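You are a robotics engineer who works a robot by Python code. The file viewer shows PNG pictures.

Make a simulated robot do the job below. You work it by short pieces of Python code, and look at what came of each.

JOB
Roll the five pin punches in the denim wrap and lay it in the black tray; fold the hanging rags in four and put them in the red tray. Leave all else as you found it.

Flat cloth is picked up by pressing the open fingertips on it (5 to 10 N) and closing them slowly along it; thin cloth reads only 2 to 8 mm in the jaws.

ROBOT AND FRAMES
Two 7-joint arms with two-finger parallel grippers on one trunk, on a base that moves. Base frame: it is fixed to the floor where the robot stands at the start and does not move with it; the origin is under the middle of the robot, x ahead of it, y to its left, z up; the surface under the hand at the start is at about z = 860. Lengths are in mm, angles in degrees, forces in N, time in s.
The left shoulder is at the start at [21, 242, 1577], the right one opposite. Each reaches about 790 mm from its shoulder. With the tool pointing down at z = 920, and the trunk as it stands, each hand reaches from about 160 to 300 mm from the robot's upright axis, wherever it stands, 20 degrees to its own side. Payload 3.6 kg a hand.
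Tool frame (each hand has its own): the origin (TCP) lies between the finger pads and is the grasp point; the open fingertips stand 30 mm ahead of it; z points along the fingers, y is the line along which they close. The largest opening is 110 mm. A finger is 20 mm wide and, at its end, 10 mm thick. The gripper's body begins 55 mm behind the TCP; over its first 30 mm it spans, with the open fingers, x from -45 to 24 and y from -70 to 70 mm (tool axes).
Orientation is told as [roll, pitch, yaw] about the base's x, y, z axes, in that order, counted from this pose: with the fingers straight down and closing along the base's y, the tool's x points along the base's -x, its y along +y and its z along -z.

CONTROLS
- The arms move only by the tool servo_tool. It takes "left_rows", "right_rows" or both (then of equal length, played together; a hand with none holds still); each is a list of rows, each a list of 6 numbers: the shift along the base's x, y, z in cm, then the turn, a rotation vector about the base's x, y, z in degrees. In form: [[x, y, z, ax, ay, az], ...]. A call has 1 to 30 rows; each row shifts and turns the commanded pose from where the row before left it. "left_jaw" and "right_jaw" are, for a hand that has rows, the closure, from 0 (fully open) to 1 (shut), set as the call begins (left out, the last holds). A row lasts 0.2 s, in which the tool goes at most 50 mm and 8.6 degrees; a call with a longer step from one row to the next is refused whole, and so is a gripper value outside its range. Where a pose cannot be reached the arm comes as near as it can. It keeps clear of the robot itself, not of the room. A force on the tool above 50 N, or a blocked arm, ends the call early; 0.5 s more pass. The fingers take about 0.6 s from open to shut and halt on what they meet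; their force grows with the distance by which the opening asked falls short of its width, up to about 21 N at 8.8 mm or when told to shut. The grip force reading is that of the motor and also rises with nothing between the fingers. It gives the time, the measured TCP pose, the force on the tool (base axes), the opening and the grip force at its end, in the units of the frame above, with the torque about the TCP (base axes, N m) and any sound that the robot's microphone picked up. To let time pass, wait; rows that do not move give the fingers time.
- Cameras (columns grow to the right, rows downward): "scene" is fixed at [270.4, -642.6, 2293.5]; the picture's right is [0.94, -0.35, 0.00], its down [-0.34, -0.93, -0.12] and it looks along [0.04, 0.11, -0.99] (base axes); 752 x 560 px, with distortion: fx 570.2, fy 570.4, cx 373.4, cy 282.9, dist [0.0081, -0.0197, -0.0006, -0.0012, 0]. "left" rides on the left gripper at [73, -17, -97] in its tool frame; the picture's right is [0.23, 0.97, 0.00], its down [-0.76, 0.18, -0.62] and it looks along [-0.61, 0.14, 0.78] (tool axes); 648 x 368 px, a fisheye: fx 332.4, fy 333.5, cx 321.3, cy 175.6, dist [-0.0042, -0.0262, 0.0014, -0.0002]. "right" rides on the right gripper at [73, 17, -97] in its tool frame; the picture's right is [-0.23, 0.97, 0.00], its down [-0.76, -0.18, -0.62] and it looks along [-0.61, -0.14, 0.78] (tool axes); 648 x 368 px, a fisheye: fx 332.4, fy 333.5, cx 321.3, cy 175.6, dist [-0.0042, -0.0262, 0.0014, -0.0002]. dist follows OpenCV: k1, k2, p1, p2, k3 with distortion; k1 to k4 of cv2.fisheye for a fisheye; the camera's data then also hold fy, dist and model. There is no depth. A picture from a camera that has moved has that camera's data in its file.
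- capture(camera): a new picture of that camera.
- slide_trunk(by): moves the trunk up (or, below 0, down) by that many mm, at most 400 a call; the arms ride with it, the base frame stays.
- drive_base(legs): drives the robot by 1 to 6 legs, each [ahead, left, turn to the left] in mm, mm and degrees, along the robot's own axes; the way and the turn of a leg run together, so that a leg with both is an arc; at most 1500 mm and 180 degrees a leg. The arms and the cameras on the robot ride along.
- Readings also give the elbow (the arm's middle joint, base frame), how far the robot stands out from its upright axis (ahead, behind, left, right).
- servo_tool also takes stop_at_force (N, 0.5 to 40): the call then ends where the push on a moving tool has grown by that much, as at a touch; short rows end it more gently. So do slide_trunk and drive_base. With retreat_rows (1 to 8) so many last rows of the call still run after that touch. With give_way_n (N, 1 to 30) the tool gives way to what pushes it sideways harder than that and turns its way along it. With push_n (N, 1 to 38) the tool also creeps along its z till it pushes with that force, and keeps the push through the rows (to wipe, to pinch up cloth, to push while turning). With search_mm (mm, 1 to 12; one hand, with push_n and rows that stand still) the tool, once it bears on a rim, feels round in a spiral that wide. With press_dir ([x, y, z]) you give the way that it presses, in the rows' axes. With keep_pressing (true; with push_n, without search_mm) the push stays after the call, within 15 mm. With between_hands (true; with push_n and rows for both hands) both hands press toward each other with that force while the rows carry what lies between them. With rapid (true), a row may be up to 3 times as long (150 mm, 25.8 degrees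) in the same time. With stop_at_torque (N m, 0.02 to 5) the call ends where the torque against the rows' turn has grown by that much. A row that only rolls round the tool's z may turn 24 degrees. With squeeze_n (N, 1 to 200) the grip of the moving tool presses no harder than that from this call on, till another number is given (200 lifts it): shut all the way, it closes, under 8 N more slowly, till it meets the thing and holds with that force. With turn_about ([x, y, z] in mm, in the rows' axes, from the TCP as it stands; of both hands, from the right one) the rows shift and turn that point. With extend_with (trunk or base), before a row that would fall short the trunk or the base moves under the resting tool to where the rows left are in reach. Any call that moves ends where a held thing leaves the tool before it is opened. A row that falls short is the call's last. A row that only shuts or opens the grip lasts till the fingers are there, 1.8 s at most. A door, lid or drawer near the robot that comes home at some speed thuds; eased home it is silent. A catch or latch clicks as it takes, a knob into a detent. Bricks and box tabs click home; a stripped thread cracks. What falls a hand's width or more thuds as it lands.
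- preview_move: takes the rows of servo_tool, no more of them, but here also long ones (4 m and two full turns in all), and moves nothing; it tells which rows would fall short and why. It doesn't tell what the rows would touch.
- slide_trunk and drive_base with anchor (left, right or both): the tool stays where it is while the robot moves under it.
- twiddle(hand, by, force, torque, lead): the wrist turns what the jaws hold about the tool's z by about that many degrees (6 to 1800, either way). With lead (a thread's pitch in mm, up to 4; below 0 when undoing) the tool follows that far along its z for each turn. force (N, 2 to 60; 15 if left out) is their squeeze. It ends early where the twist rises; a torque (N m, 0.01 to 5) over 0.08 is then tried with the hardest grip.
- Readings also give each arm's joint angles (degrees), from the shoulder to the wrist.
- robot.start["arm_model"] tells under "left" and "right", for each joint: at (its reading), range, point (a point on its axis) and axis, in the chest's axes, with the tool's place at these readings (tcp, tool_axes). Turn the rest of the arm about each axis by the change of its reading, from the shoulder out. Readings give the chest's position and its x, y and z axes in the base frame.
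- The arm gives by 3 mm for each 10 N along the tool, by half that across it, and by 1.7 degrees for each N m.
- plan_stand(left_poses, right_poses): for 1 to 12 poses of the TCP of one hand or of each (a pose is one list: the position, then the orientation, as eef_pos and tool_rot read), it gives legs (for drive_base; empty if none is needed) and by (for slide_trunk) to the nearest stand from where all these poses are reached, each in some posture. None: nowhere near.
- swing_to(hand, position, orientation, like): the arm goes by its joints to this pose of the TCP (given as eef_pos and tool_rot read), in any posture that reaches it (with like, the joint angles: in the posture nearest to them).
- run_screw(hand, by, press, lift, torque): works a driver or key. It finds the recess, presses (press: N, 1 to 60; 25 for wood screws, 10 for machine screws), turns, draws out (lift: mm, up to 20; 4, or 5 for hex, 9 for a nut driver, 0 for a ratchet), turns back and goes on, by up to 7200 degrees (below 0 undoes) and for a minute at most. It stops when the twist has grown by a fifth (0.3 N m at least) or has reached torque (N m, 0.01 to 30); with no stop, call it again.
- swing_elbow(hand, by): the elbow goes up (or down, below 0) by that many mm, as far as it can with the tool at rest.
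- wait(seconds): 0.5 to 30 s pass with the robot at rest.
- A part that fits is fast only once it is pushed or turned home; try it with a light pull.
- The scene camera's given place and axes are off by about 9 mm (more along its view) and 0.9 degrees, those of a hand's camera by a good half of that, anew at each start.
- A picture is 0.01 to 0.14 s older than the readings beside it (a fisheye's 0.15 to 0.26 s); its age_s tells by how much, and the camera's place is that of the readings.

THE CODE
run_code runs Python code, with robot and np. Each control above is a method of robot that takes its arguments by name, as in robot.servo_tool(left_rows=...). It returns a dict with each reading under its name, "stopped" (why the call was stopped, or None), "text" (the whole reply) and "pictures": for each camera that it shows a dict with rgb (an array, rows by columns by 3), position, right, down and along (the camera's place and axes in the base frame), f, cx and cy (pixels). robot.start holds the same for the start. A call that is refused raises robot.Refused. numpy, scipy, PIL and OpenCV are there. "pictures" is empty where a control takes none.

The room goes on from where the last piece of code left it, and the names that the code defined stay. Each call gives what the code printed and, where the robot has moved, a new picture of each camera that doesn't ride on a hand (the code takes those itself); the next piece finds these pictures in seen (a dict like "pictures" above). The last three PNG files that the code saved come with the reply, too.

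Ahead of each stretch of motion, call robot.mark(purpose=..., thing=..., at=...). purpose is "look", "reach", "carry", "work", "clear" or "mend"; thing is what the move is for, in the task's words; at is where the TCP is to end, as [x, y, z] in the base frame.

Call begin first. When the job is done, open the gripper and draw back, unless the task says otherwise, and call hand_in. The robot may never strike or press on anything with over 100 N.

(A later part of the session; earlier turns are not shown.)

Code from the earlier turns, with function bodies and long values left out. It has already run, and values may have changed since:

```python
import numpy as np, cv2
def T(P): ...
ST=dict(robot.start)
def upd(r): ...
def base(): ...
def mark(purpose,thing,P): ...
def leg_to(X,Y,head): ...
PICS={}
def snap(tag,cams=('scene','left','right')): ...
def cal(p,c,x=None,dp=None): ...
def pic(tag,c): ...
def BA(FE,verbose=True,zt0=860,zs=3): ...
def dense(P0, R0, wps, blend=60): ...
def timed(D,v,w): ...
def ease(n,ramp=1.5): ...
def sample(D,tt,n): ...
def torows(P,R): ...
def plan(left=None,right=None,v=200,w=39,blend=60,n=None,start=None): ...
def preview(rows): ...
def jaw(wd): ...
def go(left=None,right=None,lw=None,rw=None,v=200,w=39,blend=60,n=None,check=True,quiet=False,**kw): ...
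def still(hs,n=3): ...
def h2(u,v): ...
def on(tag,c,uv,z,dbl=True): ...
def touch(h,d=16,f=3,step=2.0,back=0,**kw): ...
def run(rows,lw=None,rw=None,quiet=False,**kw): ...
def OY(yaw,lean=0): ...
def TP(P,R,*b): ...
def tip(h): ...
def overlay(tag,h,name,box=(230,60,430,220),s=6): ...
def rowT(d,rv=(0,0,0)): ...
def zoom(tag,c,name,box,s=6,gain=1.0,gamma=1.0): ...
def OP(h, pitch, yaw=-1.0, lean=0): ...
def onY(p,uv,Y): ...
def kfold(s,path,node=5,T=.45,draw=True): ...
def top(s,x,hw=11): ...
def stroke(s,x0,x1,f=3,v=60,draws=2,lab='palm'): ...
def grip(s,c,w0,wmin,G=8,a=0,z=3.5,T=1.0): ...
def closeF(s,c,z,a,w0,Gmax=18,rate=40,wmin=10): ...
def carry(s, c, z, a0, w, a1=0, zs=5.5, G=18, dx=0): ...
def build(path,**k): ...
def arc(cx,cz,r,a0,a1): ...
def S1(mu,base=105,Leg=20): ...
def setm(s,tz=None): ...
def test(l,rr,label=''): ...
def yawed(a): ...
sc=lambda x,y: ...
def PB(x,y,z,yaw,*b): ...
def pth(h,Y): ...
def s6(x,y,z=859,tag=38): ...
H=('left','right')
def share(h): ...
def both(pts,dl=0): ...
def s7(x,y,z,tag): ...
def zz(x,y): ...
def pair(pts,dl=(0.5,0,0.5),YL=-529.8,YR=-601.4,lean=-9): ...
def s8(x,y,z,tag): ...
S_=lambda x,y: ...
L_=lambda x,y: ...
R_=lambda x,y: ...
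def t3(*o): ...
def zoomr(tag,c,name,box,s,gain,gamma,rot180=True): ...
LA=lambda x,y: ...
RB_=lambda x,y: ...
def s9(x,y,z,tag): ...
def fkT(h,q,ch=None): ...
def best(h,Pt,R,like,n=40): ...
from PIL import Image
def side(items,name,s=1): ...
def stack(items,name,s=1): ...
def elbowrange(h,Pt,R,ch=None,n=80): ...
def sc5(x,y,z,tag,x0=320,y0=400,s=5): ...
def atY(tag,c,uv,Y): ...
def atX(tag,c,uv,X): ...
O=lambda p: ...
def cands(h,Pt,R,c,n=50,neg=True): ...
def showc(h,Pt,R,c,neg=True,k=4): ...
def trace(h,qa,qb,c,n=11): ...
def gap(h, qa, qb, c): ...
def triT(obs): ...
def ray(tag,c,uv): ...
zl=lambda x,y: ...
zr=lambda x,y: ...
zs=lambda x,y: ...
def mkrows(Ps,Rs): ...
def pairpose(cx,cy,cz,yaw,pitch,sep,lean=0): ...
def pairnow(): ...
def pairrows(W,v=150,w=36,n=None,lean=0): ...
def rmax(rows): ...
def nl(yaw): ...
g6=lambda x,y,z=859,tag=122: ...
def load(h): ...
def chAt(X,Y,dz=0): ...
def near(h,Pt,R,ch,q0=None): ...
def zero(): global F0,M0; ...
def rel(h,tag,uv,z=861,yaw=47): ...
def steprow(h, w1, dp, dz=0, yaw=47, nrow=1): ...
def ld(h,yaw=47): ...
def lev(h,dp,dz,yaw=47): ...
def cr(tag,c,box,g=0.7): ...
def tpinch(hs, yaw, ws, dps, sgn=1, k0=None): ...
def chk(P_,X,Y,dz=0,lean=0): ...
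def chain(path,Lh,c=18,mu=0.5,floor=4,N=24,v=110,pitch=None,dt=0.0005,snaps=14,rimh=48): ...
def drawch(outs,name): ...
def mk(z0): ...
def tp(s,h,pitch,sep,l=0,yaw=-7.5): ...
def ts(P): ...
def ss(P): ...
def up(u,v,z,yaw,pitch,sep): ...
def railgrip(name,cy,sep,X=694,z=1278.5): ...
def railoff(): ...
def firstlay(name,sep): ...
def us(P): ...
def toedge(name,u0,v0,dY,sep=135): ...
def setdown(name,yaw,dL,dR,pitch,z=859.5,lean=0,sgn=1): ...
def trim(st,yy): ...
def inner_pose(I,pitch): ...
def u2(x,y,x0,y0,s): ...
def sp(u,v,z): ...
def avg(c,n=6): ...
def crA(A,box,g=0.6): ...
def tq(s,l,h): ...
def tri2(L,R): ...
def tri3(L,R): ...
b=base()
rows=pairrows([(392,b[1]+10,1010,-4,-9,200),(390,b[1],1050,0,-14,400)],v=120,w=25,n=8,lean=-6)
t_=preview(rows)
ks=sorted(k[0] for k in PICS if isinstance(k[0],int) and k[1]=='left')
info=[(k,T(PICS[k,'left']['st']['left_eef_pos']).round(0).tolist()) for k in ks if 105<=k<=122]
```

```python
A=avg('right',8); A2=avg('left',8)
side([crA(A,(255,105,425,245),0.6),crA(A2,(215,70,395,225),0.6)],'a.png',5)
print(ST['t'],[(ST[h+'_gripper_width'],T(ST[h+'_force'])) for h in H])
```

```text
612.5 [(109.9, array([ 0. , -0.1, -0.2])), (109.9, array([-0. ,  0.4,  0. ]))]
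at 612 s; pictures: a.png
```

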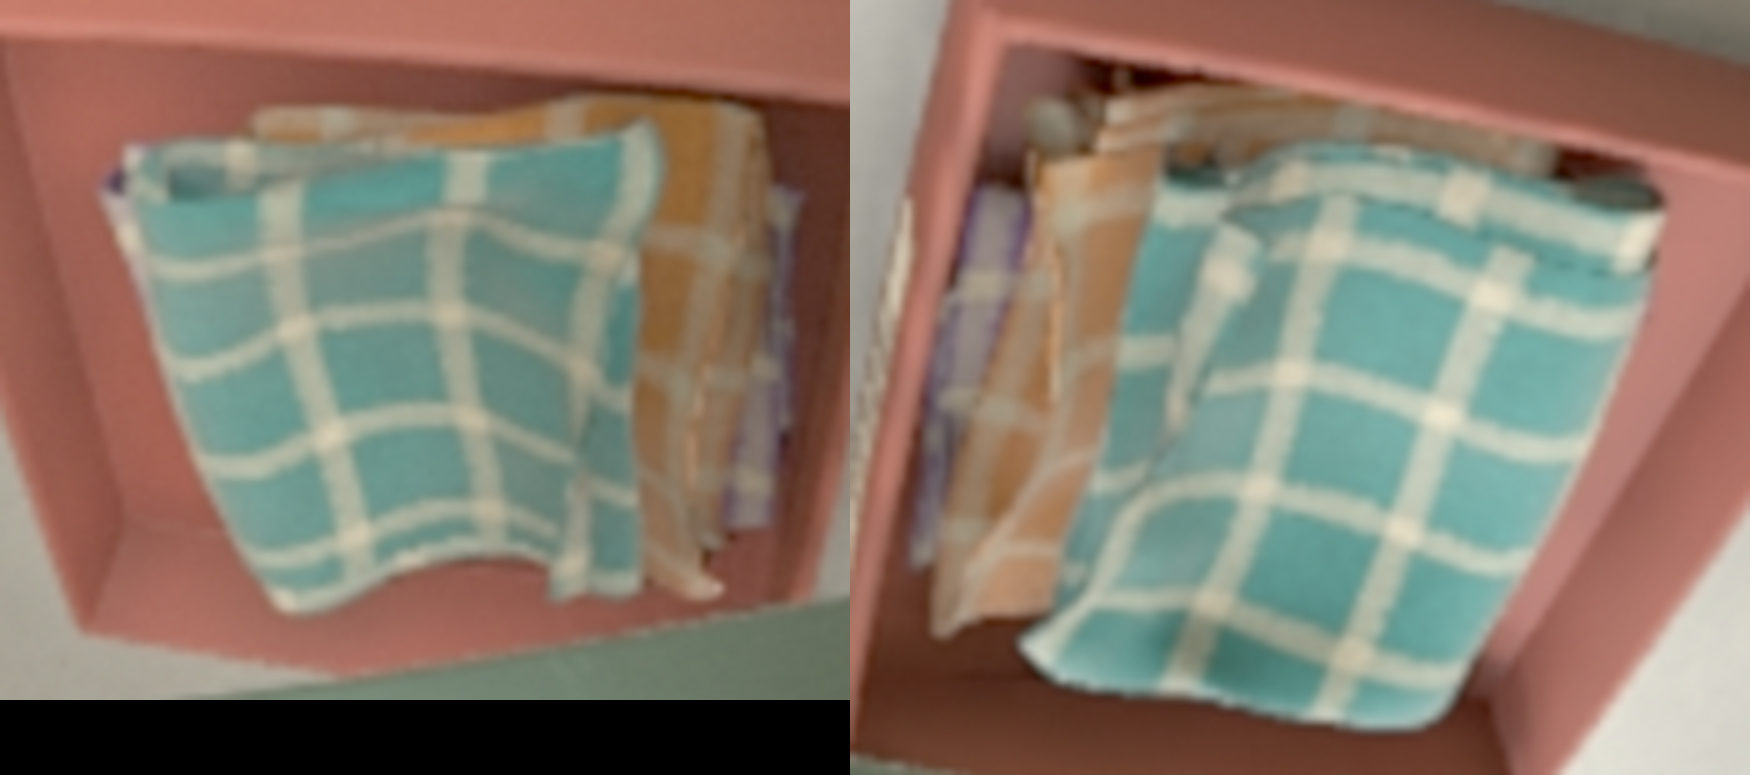

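Request:
hand_in()

```text
Handed in.
```

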